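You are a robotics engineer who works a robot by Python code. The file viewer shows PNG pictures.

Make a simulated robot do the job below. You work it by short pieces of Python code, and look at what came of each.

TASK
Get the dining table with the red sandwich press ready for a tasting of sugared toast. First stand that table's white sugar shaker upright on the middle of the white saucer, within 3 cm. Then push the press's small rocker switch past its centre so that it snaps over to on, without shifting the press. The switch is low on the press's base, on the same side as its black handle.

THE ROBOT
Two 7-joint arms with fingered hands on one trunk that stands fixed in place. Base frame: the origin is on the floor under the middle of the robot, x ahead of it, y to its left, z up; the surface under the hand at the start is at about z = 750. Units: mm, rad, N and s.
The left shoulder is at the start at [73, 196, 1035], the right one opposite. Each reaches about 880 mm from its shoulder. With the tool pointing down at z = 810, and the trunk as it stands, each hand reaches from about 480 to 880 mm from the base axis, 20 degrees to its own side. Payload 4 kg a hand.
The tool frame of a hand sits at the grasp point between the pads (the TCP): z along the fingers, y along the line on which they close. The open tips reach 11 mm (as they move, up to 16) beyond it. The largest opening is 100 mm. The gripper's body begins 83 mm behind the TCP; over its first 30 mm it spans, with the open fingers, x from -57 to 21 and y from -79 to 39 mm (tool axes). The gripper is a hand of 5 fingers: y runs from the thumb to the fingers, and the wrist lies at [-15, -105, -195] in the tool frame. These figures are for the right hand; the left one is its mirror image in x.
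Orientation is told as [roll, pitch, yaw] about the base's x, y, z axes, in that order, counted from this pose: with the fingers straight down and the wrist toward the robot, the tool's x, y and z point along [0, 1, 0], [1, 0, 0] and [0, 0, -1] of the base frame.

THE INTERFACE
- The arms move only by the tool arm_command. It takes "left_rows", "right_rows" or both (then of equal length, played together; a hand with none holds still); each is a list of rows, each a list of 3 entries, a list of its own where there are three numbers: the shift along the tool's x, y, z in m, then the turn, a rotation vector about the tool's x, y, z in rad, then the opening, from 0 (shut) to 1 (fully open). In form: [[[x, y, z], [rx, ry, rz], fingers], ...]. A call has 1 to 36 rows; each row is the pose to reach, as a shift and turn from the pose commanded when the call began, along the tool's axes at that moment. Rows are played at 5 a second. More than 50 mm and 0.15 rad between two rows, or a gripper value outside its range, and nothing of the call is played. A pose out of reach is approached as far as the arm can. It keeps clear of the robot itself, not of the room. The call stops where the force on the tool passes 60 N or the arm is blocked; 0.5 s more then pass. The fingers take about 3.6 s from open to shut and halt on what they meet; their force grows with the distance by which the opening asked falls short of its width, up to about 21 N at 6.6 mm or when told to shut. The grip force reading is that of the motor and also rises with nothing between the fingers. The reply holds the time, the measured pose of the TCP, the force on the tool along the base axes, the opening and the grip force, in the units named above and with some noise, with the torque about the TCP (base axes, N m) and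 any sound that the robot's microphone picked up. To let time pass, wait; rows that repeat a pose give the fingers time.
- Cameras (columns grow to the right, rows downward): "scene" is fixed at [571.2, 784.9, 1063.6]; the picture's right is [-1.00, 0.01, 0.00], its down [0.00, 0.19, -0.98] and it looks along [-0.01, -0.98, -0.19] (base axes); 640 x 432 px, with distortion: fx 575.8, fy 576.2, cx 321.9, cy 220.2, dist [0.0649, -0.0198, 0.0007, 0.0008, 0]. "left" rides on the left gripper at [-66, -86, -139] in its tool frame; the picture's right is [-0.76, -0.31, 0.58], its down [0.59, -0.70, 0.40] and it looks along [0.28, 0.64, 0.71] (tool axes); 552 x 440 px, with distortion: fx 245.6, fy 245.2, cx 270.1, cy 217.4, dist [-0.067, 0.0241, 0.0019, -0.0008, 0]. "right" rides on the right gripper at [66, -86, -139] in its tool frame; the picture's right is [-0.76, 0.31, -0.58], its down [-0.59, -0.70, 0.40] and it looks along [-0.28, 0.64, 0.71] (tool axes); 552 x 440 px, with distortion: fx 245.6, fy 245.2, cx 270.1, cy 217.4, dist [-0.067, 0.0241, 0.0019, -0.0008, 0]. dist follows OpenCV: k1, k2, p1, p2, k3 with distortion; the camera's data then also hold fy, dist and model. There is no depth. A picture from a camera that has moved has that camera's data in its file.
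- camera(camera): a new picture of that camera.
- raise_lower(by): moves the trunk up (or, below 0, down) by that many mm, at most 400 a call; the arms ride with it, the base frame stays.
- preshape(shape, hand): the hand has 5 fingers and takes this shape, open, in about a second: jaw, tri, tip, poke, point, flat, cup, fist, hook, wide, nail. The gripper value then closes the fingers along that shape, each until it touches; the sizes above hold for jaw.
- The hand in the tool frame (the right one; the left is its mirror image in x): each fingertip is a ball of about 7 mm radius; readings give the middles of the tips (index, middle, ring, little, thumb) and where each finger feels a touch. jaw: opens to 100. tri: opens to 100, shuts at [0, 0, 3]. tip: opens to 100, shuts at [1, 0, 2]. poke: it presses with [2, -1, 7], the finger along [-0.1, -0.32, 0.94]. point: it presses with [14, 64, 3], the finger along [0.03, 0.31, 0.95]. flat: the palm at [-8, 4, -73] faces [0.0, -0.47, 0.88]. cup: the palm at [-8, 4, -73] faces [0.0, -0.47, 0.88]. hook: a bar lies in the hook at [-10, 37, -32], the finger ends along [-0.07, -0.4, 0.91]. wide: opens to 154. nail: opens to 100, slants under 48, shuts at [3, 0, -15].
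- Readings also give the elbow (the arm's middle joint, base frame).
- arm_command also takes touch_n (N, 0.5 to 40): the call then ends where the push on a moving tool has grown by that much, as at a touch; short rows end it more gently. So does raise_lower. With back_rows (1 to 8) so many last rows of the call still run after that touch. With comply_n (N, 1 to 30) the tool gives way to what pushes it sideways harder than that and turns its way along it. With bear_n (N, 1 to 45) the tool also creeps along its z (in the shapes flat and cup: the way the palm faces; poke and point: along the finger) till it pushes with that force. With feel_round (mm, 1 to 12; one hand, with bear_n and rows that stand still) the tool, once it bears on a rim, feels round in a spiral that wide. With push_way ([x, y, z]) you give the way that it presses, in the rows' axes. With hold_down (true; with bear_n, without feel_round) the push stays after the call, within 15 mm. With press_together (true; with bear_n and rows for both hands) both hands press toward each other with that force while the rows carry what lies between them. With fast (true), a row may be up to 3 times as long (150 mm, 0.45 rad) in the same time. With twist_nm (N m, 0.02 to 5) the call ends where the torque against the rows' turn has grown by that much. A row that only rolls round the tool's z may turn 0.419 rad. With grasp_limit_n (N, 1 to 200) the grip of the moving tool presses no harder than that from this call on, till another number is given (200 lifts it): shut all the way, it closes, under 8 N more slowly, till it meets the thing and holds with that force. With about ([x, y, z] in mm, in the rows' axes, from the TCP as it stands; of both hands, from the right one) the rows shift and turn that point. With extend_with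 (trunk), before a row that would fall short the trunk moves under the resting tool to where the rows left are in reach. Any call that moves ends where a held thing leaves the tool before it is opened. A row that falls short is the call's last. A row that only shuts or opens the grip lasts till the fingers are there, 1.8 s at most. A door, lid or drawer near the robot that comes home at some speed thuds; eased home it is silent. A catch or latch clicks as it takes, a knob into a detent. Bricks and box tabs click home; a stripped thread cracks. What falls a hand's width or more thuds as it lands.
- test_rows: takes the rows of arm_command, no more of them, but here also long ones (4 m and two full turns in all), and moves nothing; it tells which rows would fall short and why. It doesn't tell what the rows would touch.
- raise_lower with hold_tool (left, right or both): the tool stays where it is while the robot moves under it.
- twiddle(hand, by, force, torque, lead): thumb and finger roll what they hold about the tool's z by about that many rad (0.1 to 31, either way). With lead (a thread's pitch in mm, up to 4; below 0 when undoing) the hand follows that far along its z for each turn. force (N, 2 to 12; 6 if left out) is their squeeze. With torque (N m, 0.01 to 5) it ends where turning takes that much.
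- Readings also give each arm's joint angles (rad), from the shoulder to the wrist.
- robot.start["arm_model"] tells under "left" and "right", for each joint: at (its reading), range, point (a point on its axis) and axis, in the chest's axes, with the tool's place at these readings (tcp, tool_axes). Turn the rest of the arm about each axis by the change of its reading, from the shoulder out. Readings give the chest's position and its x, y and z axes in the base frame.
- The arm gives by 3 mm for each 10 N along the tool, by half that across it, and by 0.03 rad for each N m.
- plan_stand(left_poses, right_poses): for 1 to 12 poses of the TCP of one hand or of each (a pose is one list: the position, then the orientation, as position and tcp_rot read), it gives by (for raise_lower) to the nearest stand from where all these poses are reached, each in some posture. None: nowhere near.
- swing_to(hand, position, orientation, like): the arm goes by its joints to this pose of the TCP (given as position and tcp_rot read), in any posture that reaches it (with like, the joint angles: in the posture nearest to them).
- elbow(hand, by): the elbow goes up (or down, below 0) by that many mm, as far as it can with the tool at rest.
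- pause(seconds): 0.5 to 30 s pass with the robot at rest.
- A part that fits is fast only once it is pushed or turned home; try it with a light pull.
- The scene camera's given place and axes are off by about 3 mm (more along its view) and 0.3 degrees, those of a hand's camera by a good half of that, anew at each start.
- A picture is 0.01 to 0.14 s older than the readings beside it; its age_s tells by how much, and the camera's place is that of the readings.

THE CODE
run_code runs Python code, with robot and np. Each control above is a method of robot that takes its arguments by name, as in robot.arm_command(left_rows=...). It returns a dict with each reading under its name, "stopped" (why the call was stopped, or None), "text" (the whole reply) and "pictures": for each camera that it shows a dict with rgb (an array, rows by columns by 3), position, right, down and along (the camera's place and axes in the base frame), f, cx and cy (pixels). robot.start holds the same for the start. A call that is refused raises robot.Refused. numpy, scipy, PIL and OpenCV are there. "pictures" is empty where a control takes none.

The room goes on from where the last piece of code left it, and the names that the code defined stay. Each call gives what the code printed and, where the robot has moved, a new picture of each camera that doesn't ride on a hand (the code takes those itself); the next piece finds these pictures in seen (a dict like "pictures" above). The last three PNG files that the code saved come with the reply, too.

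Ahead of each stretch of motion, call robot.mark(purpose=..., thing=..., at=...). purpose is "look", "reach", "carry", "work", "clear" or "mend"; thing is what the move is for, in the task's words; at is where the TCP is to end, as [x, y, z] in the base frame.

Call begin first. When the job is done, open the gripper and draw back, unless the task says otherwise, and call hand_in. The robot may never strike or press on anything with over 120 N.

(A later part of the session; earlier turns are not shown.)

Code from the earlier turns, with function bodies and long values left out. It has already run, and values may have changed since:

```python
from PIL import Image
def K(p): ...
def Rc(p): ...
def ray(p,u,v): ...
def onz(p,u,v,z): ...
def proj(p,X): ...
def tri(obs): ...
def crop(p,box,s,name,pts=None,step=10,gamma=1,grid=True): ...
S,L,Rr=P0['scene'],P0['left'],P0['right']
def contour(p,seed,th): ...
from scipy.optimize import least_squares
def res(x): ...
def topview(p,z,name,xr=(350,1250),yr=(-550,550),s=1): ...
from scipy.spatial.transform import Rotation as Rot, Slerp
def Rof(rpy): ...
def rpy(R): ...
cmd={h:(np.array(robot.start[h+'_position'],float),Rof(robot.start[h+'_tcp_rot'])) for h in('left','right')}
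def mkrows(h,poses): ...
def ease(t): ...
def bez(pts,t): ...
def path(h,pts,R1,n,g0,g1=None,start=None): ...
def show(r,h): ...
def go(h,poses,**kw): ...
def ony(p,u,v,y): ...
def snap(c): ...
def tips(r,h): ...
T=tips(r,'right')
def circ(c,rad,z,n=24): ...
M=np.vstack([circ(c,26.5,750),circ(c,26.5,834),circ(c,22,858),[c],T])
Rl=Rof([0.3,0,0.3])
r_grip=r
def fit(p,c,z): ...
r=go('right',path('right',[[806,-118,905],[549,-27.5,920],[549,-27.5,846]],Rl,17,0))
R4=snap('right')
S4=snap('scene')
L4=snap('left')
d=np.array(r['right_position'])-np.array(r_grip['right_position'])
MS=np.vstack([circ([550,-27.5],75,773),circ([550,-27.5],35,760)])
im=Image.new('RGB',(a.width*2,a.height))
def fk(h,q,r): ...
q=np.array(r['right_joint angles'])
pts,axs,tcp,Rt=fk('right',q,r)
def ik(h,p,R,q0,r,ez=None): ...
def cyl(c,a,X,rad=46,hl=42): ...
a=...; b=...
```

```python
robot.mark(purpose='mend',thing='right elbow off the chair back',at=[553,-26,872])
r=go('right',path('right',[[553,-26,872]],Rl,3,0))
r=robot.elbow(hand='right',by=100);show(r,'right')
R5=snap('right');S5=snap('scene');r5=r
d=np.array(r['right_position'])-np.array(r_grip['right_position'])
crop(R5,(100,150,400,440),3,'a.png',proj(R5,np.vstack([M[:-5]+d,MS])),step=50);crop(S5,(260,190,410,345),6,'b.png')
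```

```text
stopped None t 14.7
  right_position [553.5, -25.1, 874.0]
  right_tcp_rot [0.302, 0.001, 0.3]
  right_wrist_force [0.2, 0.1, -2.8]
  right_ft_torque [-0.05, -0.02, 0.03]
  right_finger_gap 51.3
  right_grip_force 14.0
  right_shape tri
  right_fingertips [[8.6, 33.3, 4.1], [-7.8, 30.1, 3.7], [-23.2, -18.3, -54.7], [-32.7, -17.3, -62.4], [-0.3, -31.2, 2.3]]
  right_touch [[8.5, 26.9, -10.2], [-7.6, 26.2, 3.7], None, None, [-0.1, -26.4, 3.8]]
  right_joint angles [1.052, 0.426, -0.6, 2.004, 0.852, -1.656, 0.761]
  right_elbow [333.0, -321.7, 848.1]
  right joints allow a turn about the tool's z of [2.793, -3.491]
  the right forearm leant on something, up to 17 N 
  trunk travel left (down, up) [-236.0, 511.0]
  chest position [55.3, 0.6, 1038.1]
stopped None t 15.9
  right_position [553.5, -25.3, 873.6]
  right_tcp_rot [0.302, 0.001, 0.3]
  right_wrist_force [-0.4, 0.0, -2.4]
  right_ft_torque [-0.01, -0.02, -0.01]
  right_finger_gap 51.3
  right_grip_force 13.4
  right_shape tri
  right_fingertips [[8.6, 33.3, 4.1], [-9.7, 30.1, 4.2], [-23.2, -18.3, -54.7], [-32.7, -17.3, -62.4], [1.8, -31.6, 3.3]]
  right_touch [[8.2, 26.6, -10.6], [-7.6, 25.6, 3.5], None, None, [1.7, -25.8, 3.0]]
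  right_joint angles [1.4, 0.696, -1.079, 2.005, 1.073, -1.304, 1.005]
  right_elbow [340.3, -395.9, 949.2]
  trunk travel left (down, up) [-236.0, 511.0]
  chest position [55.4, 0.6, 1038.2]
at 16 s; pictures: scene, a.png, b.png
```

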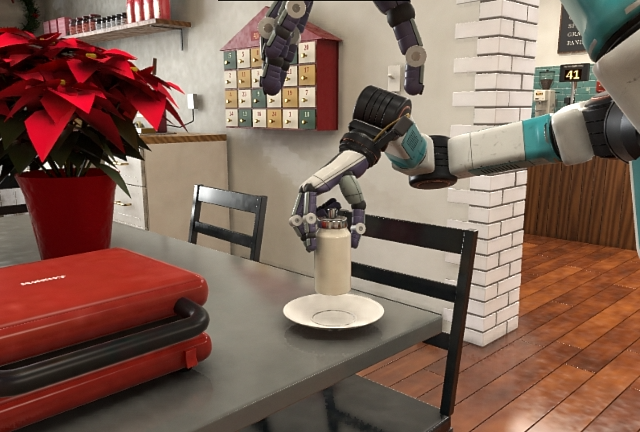

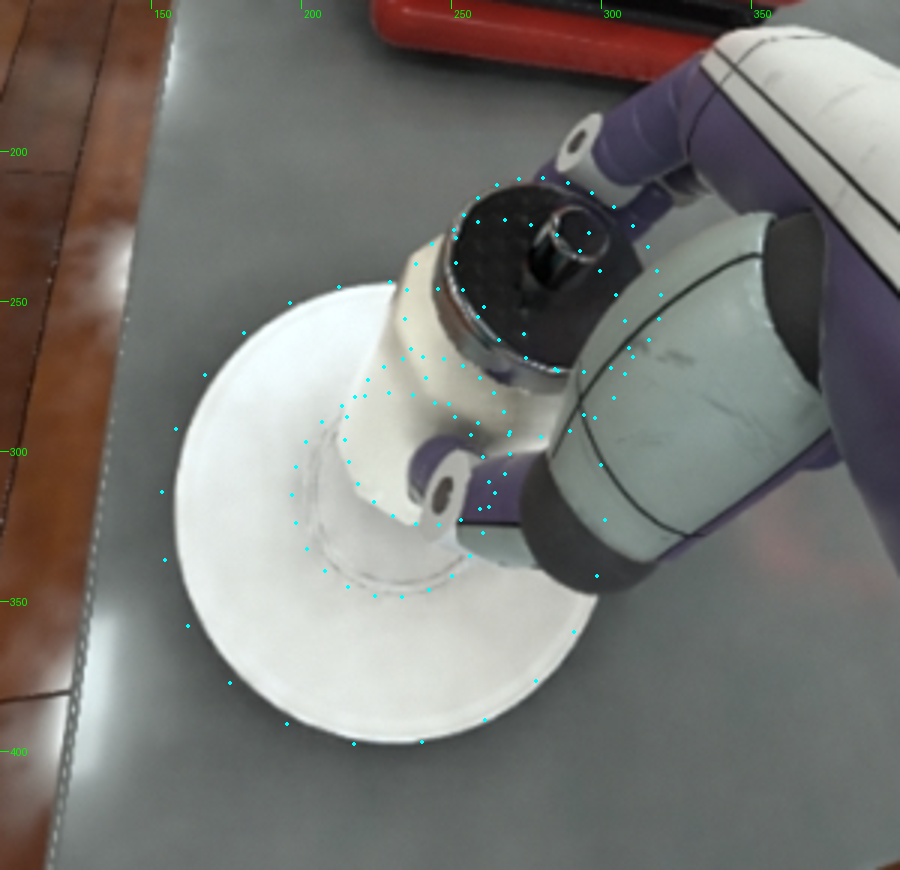

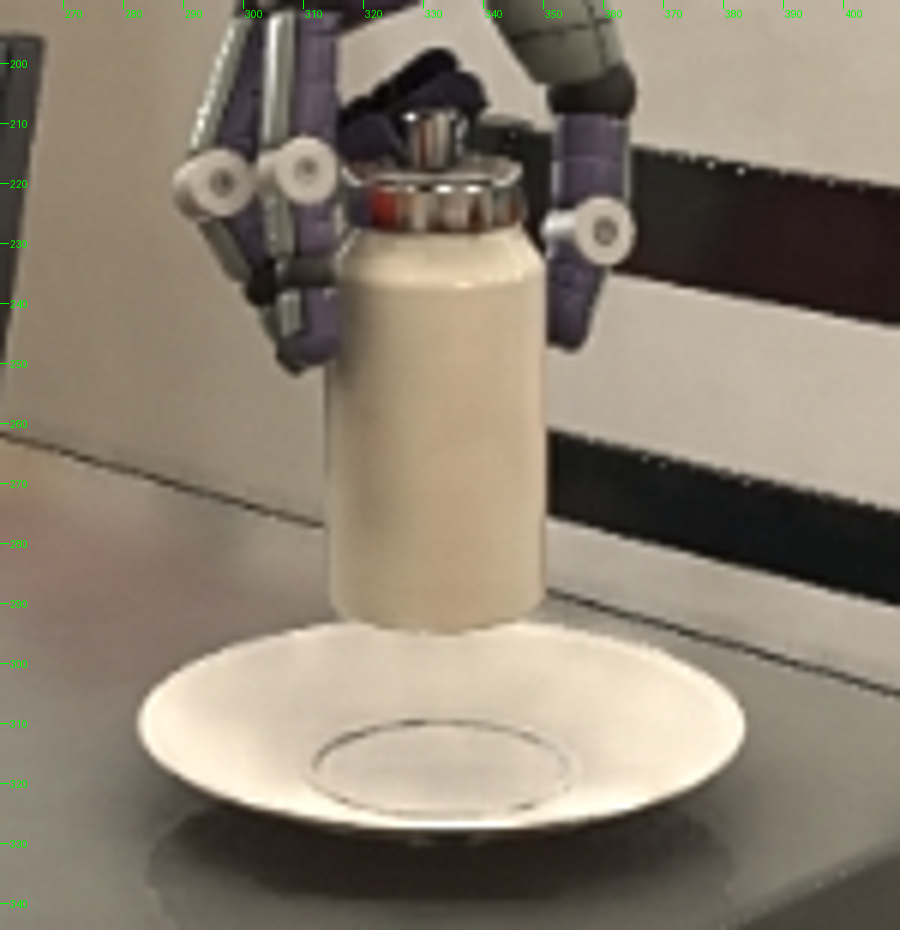

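```python
robot.mark(purpose='carry',thing='white sugar shaker',at=[551.5,-30,830])
ps=[([552.3,-28,862],Rl,0),([551.5,-30,850],Rl,0),([551.5,-30,838],Rl,0)]+[([551.5,-30,z],Rl,0) for z in np.arange(836,822,-2)]
r=go('right',ps,touch_n=2.5)
R6=snap('right');S6=snap('scene')
crop(R6,(100,150,400,440),3,'a.png',step=50);crop(S6,(260,190,410,345),6,'b.png')
```

```text
stopped stopped in row 10 (right hand): the force on the tool changed by as much as was asked; the commanded pose now lies on the row's line, as far along as the tool got t 19.4
  right_position [551.5, -29.4, 827.9]
  right_tcp_rot [0.302, 0.001, 0.3]
  right_wrist_force [-0.9, -0.7, -1.3]
  right_ft_torque [-0.02, 0.0, -0.06]
  right_finger_gap 51.5
  right_grip_force 13.9
  right_shape tri
  right_fingertips [[8.6, 33.3, 4.1], [-9.7, 30.1, 4.2], [-23.2, -18.3, -54.7], [-32.7, -17.3, -62.4], [1.0, -31.0, 3.0]]
  right_touch [[7.6, 27.1, -9.6], [-7.7, 26.1, 4.2], None, None, [-0.2, -26.1, 2.4]]
  right_joint angles [1.307, 0.719, -1.103, 2.014, 0.995, -1.236, 0.995]
  right_elbow [330.2, -403.4, 930.2]
  right joints allow a turn about the tool's z of [2.269, -3.491]
  trunk travel left (down, up) [-236.0, 511.0]
  chest position [55.2, 0.6, 1038.2]
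  stopped in row 10 (right hand) the force on the tool changed by as much as was asked; the commanded pose now lies on the row's line, as far along as the tool got
at 19 s; pictures: scene, a.png, b.png
```

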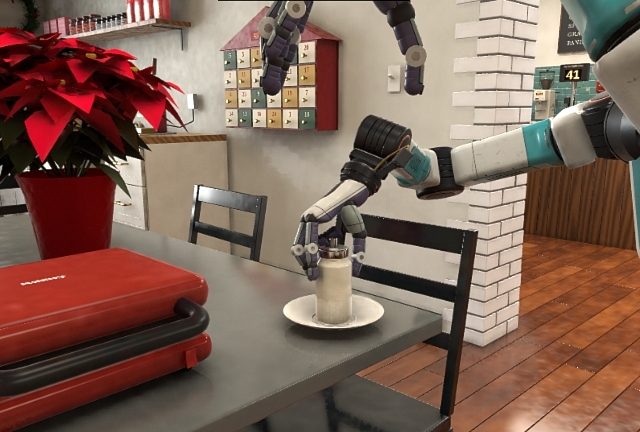

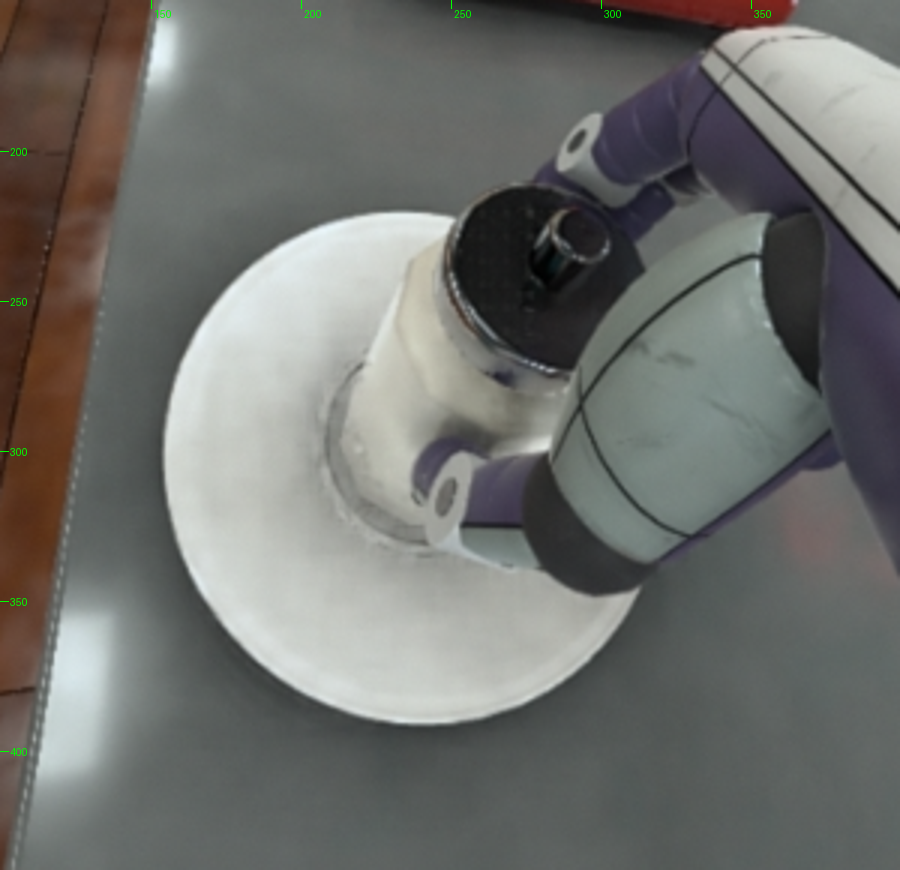

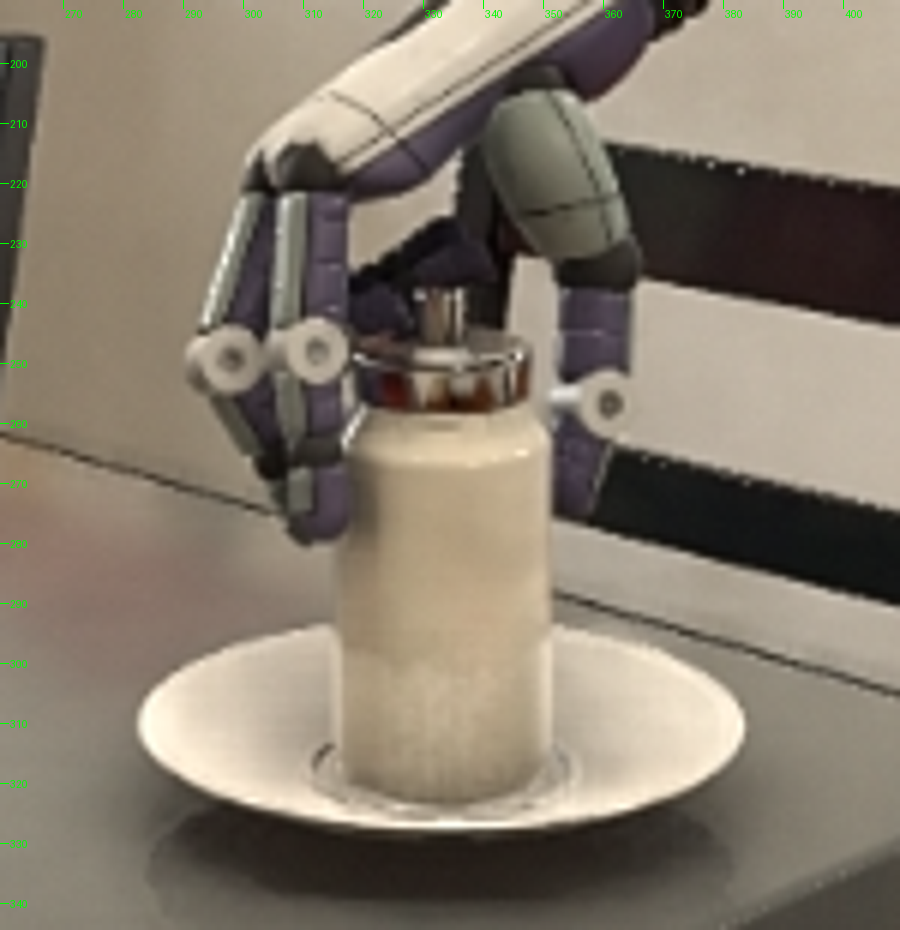

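```python
robot.mark(purpose='clear',thing='white sugar shaker',at=[590,-80,990])
p,Q=cmd['right']
ps=[(p,Q,0.8)]+path('right',[[551.5,-30,900],[551.5,-32,960],[590,-80,990]],Rl,10,0.8,1)
r=go('right',ps)
R7=snap('right');S7=snap('scene');L7=snap('left')
crop(R7,(0,0,552,440),2,'a.png',step=50);crop(R6,(180,60,260,150),10,'b.png',gamma=.8);crop(S7,(170,335,215,380),20,'c.png',step=5,gamma=.8)
```

```text
stopped None t 23.0
  right_position [589.7, -80.5, 989.9]
  right_tcp_rot [0.303, 0.001, 0.3]
  right_wrist_force [0.3, -1.4, -0.3]
  right_ft_torque [-0.03, 0.02, 0.03]
  right_finger_gap 100.0
  right_grip_force 0.0
  right_shape tri
  right_fingertips [[8.6, 55.0, -0.4], [-8.8, 56.8, 4.0], [-22.7, -16.7, -41.7], [-32.9, -16.2, -48.8], [-0.2, -57.3, 2.6]]
  right_joint angles [1.592, 0.71, -0.939, 1.801, 1.326, -1.447, 0.799]
  right_elbow [345.8, -403.5, 1009.1]
  right joints allow a turn about the tool's z of [2.618, -2.094]
  trunk travel left (down, up) [-236.0, 511.0]
  chest position [55.2, 0.6, 1038.6]
at 23 s; pictures: scene, a.png, b.png, c.png
```

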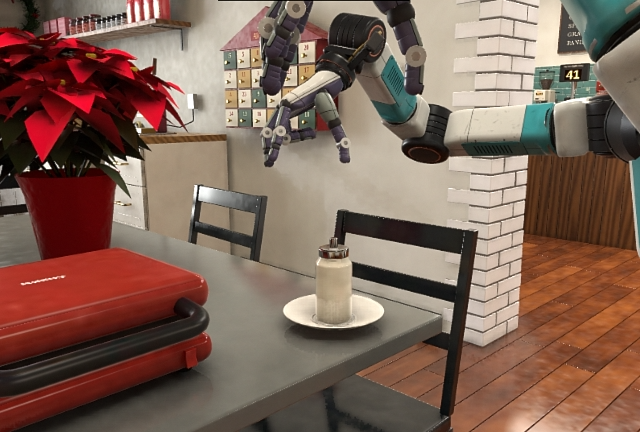

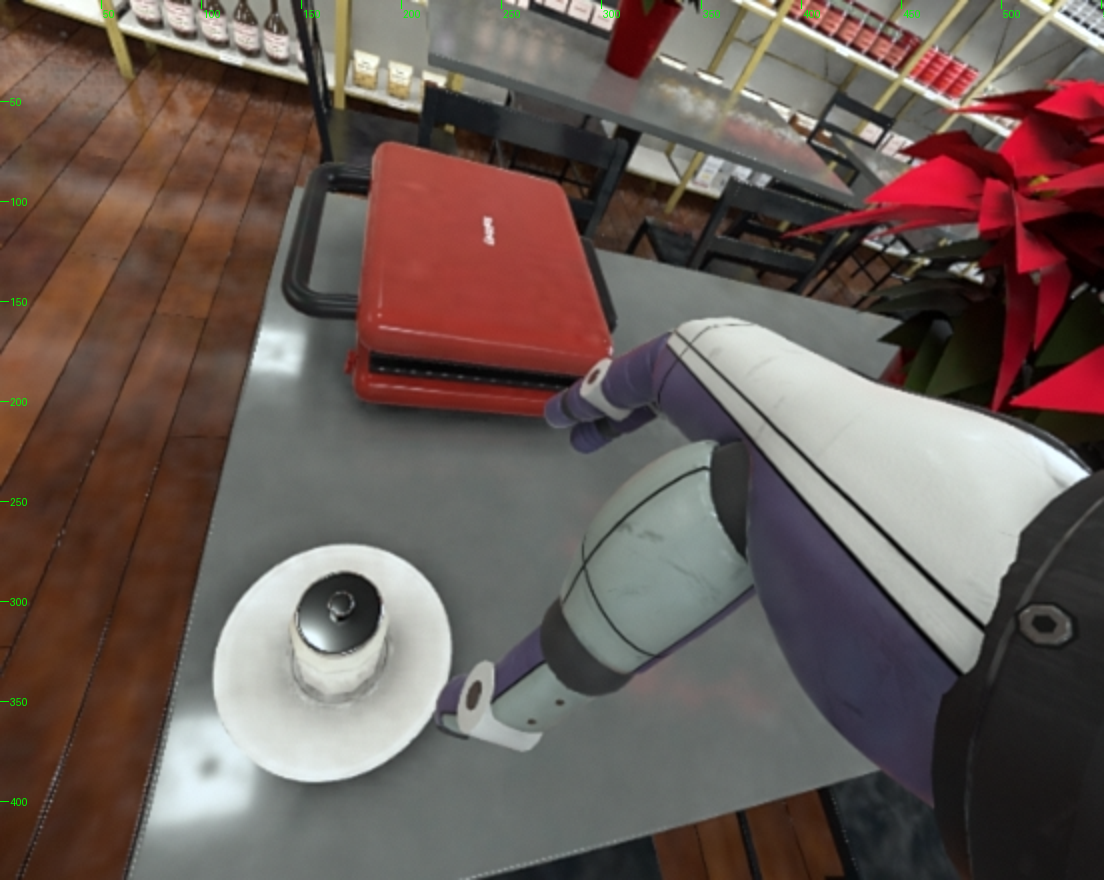

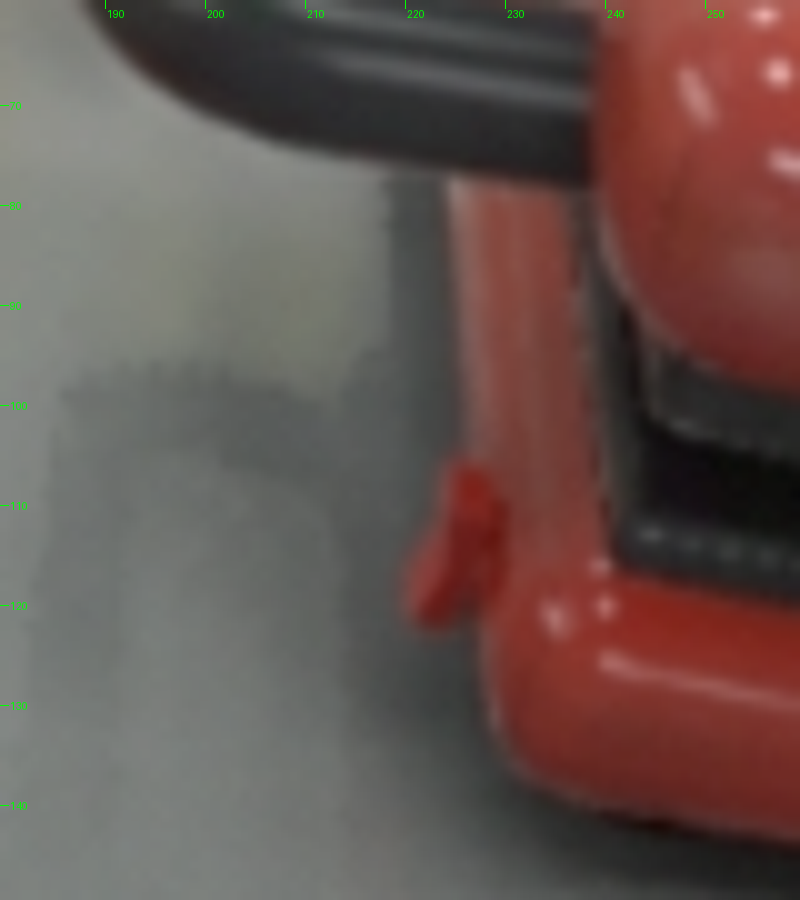

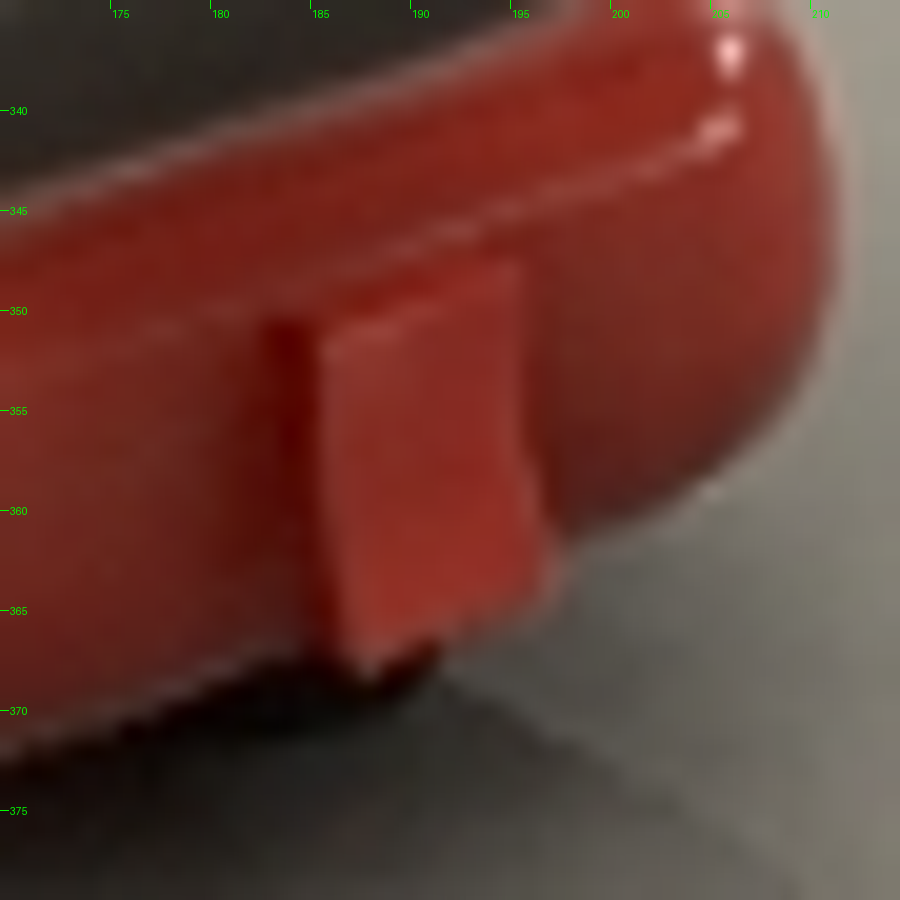

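```python
def adj(p,x):
    q=dict(p);Rr_=Rot.from_rotvec(x[3:]).as_matrix();q['position']=np.array(p['position'])+x[:3]
    for k in('right','down','along'): q[k]=Rr_@np.array(p[k])
    return q
Tl=tips(robot.start,'left');Tr=tips(robot.start,'right');T7=tips(r,'right')
cal=[([813,-120,872],(169,229.7)),([552,-30,878],(332.7,238)),([552,-30,773],(333.2,308.7)),(T[4],(208.3,210.3)),(Tl[4],(413.5,87)),(Tr[4],(326,143))]
f=least_squares(lambda x:np.r_[np.concatenate([(proj(adj(S,x),X)[0]-uv)/0.8 for X,uv in cal]),x[:3]/3,x[3:]/0.005],np.zeros(6));xs=f.x;print(xs,f.fun)
Sc=adj(S7,xs)
for nm,obs in dict(br=[(Sc,197.6,364),(R6,220.6,121.5)],bl=[(Sc,187.4,368),(R6,219.8,116.5)],tr=[(Sc,195.5,347.7),(R6,224.8,110.5)],tl=[(Sc,185.4,351.3),(R6,224,105.8)],bc=[(Sc,192.5,366),(R6,220.2,119),(L,395,193.5),(R7,172,184)]).items(): print(nm,tri(obs))
Sc_=Sc
topview(R7,835,'a.png',(640,960),(60,380),3);topview(L7,835,'b.png',(640,960),(60,380),3)
crop(Sc,(240,50,440,180),5,'c.png',proj(Sc,np.vstack([Tl,T7])))
```

```text
[-1.733  0.308 -1.539 -0.    -0.002  0.01 ] [-0.517  0.314  0.302  0.188 -0.412 -1.693 -0.41   0.645  0.78   0.337
 -0.263  0.248 -0.578  0.103 -0.513 -0.044 -0.447  2.023]
br (array([714.047, 151.009, 768.687]), [0.1, 0.1])
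bl (array([723.366, 160.762, 768.04 ]), [0.6, 0.6])
tr (array([715.906, 149.084, 787.669]), [0.5, 0.5])
tl (array([725.129, 158.46 , 786.996]), [1.1, 1.1])
bc (array([719.952, 156.961, 768.555]), [1.3, 1.4, 3.0, 0.9])
at 23 s; pictures: a.png, b.png, c.png
```

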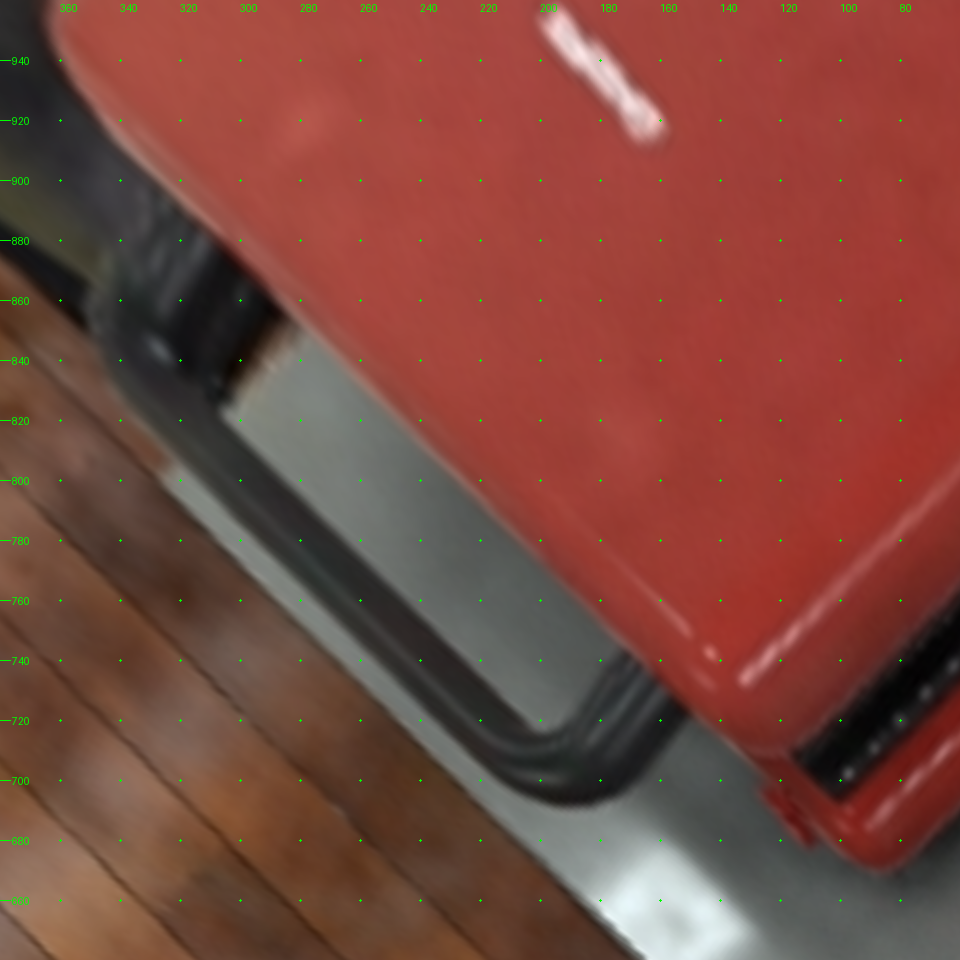

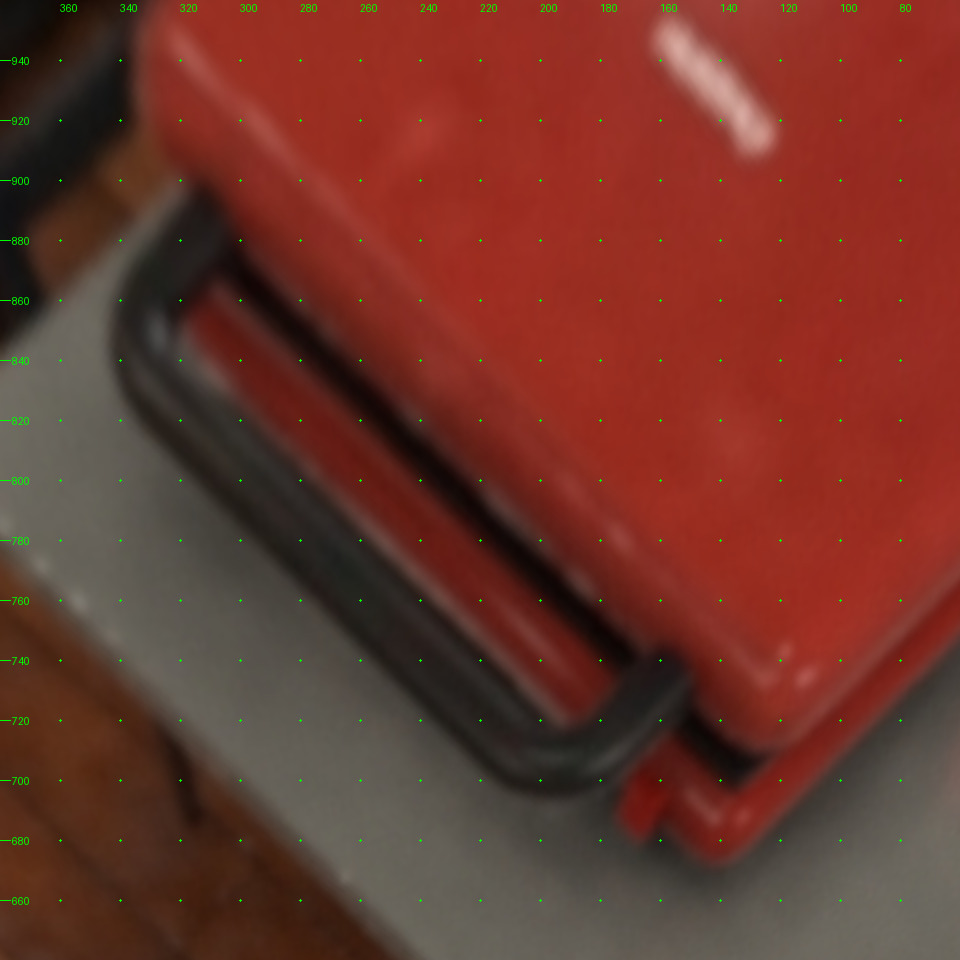

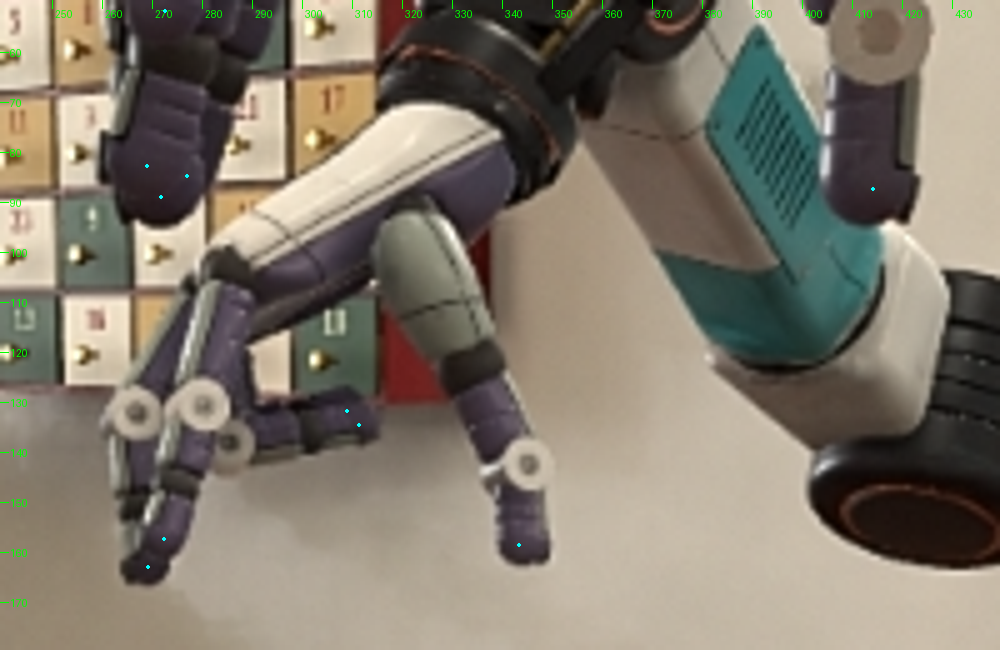

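```python
robot.mark(purpose='reach',thing="press's rocker switch",at=[630,240,760])
r=robot.preshape(shape='flat',hand='left');show(r,'left');r8=r
S8=adj(snap('scene'),xs);L8=snap('left');T8=tips(r,'left')
crop(S8,(160,0,480,130),4,'a.png',proj(S8,T8),step=20);crop(L8,(0,0,552,440),2,'b.png',proj(L8,T8),step=50)
```

```text
stopped None t 23.9
  left_position [552.4, 302.3, 1082.4]
  left_tcp_rot [0.0, 0.002, 0.001]
  left_wrist_force [-0.5, -0.2, 0.7]
  left_ft_torque [-0.01, -0.02, -0.03]
  left_finger_gap 0.0
  left_grip_force 0.0
  left_shape flat
  left_fingertips [[-12.6, 91.4, -26.5], [11.4, 95.7, -16.1], [31.9, 91.8, -22.5], [54.0, 70.3, -35.8], [-48.2, 50.1, -42.0]]
  left_joint angles [1.578, 0.859, -0.504, 1.789, 1.121, -2.011, 0.55]
  left_elbow [311.1, 449.5, 1018.5]
  trunk travel left (down, up) [-236.0, 511.0]
  chest position [55.1, 0.6, 1038.6]
at 24 s; pictures: scene, a.png, b.png
```

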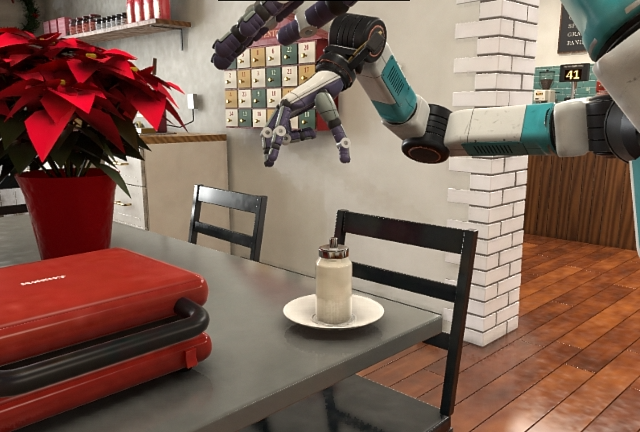

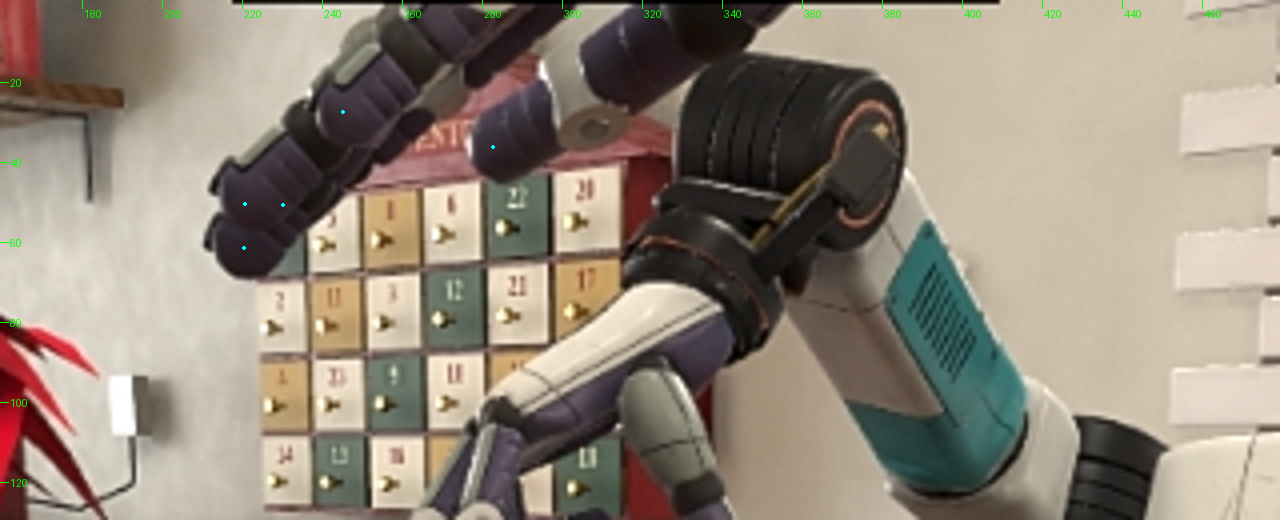

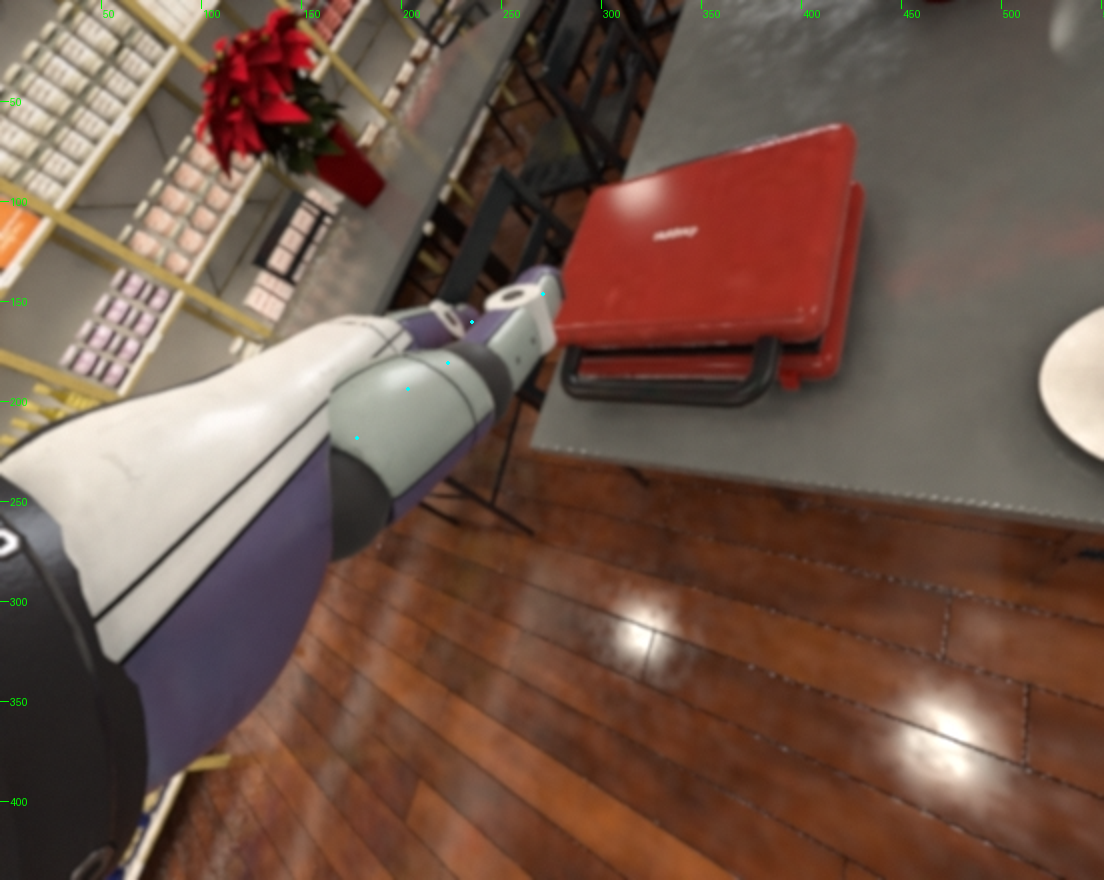

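```python
rr=robot.camera(camera='right');print(rr.get('left_fingertips'),rr.get('time'))
ang=np.radians(45.5);U=np.array([np.cos(ang),np.sin(ang),0]);N=np.array([-np.sin(ang),np.cos(ang),0]);Z=np.array([0,0,1.]);O=np.array([719.2,156.3,0])
PF=lambda u,n,z:O+u*U+n*N+z*Z
toPF=lambda X:(np.array(X)-O)@np.array([U,N,Z]).T
Rp=Rof([0,-np.radians(20),ang-np.pi/2]);mid=np.array(r8['left_fingertips'][1])
cmd['left']=(np.array([551.8,302.4,1081.8]),Rof([0,0,0]))
p0,Q0=cmd['left']
tp=path('left',[PF(25,150,880),PF(0,115,785),PF(0,24,772)],Rp,18,1,start=(p0+Q0@mid,Q0))
psL=[(t-R@mid,R,g) for t,R,g in tp]
for (t,R,g),(p,_,_) in zip(tp,psL): print(toPF(t).round(0),(p+np.array(r8['left_fingertips'])@R.T)[:,2].min().round(0),p.round(0))
print(robot.test_rows(left_rows=mkrows('left',psL+[(psL[-1][0]-25*N,Rp,1)]))['text'])
q1=np.array(r8['left_joint angles']);E=[]
for p,R,g in psL:
    q1,cst=ik('left',p,R,q1,r8);a,b,_,_=fk('left',q1,r8);E.append(a[3])
print(q1,a,cst)
G=np.array([[x,y,z] for x in(200,300,400) for y in(200,300,400,480) for z in(750,)])
crop(R7,(0,0,552,440),2,'a.png',proj(R7,G),step=50);print(proj(R7,G).round(),proj(R6,G).round(),proj(L8,G).round())
```

```text
None None
[  61.  161. 1092.] 1092.0 [ 551.  302. 1076.]
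[  58.  160. 1076.] 1076.0 [ 550.  301. 1059.]
[  54.  159. 1051.] 1051.0 [ 548.  300. 1033.]
[  49.  156. 1021.] 1021.0 [ 546.  298. 1001.]
[ 42. 152. 987.] 987.0 [545. 295. 965.]
[ 36. 147. 952.] 952.0 [545. 292. 928.]
[ 29. 141. 918.] 918.0 [546. 288. 892.]
[ 23. 133. 886.] 886.0 [549. 283. 857.]
[ 17. 123. 858.] 858.0 [554. 277. 826.]
[ 12. 111. 834.] 834.0 [562. 271. 799.]
[  8.  98. 814.] 814.0 [571. 264. 777.]
[  5.  84. 799.] 799.0 [582. 256. 759.]
[  3.  70. 788.] 788.0 [594. 249. 746.]
[  1.  56. 781.] 781.0 [605. 241. 737.]
[  0.  43. 776.] 776.0 [616. 234. 731.]
[  0.  33. 774.] 774.0 [626. 229. 727.]
[  0.  26. 772.] 772.0 [632. 225. 725.]
[ -0.  24. 772.] 772.0 [634. 224. 724.]
every row is in reach
left fingertips at the last pose, as now bent (base frame): [[697.0, 145.0, 781.0], [719.0, 155.0, 773.0], [729.0, 175.0, 779.0], [728.0, 207.0, 784.0], [641.0, 150.0, 782.0]]
[ 0.691  0.789 -0.446  1.595  1.389 -0.876 -0.581] [[  74.211  125.802 1035.328]
 [  74.291  196.702 1035.376]
 [ 109.789  269.818  972.06 ]
 [ 221.216  431.053  829.801]
 [ 326.485  419.855  830.509]
 [ 526.321  350.804  871.351]
 [ 559.308  318.524  841.448]] 2.5899842160339265e-05
[[-3581.  1724.]
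 [-3925.  1197.]
 [-4488.   749.]
 [-5067.   392.]
 [ -416.   438.]
 [ -552.   347.]
 [ -732.   252.]
 [ -912.   166.]
 [  -79.   298.]
 [ -138.   243.]
 [ -205.   189.]
 [ -270.   145.]] [[-509077.  153467.]
 [-270645.   32823.]
 [-190019.   -1759.]
 [-159517.  -14418.]
 [  -2332.     724.]
 [  -3214.     250.]
 [  -4428.    -341.]
 [  -5601.    -935.]
 [   -159.     237.]
 [   -293.     141.]
 [   -489.      24.]
 [   -705.     -98.]] [[2136. 1951.]
 [1033. 1251.]
 [ 655. 1011.]
 [ 501.  930.]
 [ 712.  576.]
 [ 546.  563.]
 [ 444.  569.]
 [ 381.  577.]
 [ 534.  393.]
 [ 452.  421.]
 [ 385.  444.]
 [ 339.  461.]]
at 24 s; pictures: scene, a.png
```

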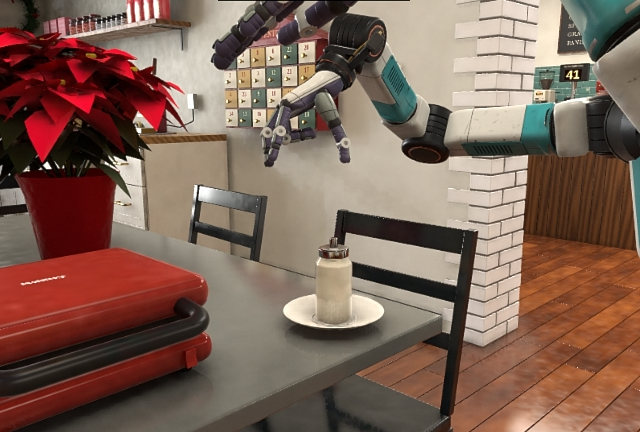

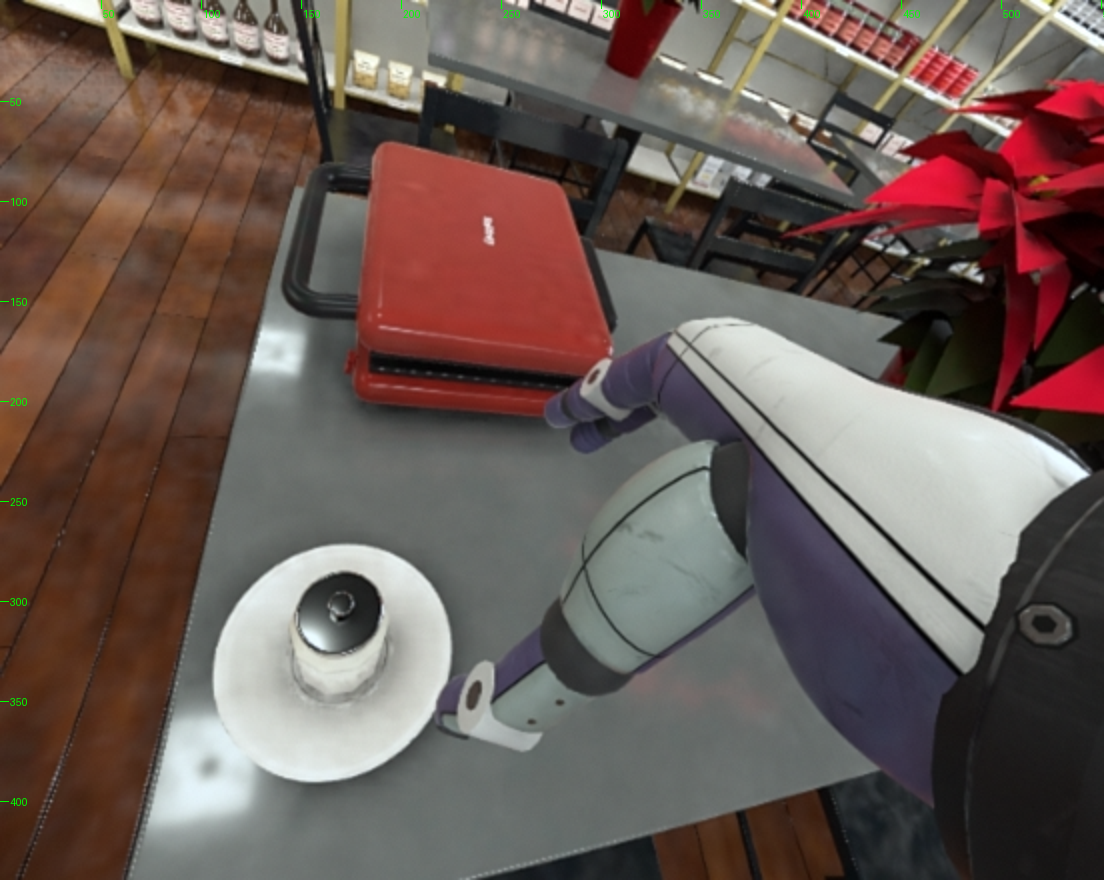

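```python
robot.mark(purpose='reach',thing="press's rocker switch",at=[float(v) for v in psL[-1][0]])
r=go('left',psL);r9=r
S9=adj(snap('scene'),xs);L9=snap('left');R9=snap('right');T9=tips(r,'left');print(toPF(T9))
SW=np.array([PF(-6.8,0,768.4),PF(6.8,0,768.4),PF(-6.8,-2.8,787.3),PF(6.8,-2.8,787.3)])
crop(S9,(140,300,300,410),6,'a.png',proj(S9,np.vstack([T9,SW])),gamma=.8);crop(L9,(130,80,350,260),5,'b.png',proj(L9,np.vstack([T9,SW])),step=20);crop(R9,(110,135,210,225),10,'c.png',proj(R9,np.vstack([T9,SW])))
```

```text
stopped None t 28.1
  left_position [632.4, 224.7, 722.8]
  left_tcp_rot [-0.002, -0.349, -0.78]
  left_wrist_force [-0.3, 0.5, -0.8]
  left_ft_torque [0.01, 0.0, 0.0]
  left_finger_gap 93.0
  left_grip_force 0.1
  left_shape flat
  left_fingertips [[-11.9, 91.8, -26.9], [10.5, 102.1, -22.4], [32.4, 93.5, -26.9], [54.4, 73.1, -37.6], [-40.5, 56.1, -45.3]]
  left_joint angles [0.775, 0.885, -0.621, 1.593, 1.487, -0.763, -0.565]
  left_elbow [221.1, 452.5, 858.8]
  left joints allow a turn about the tool's z of [2.618, -2.269]
  trunk travel left (down, up) [-236.0, 511.0]
  chest position [55.3, 0.5, 1038.1]
[[-24.155  32.833 779.492]
 [ -1.802  21.525 778.744]
 [ 20.139  31.058 779.99 ]
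 [ 42.236  53.799 783.028]
 [-52.586  72.787 784.629]]
at 28 s; pictures: scene, a.png, b.png, c.png
```

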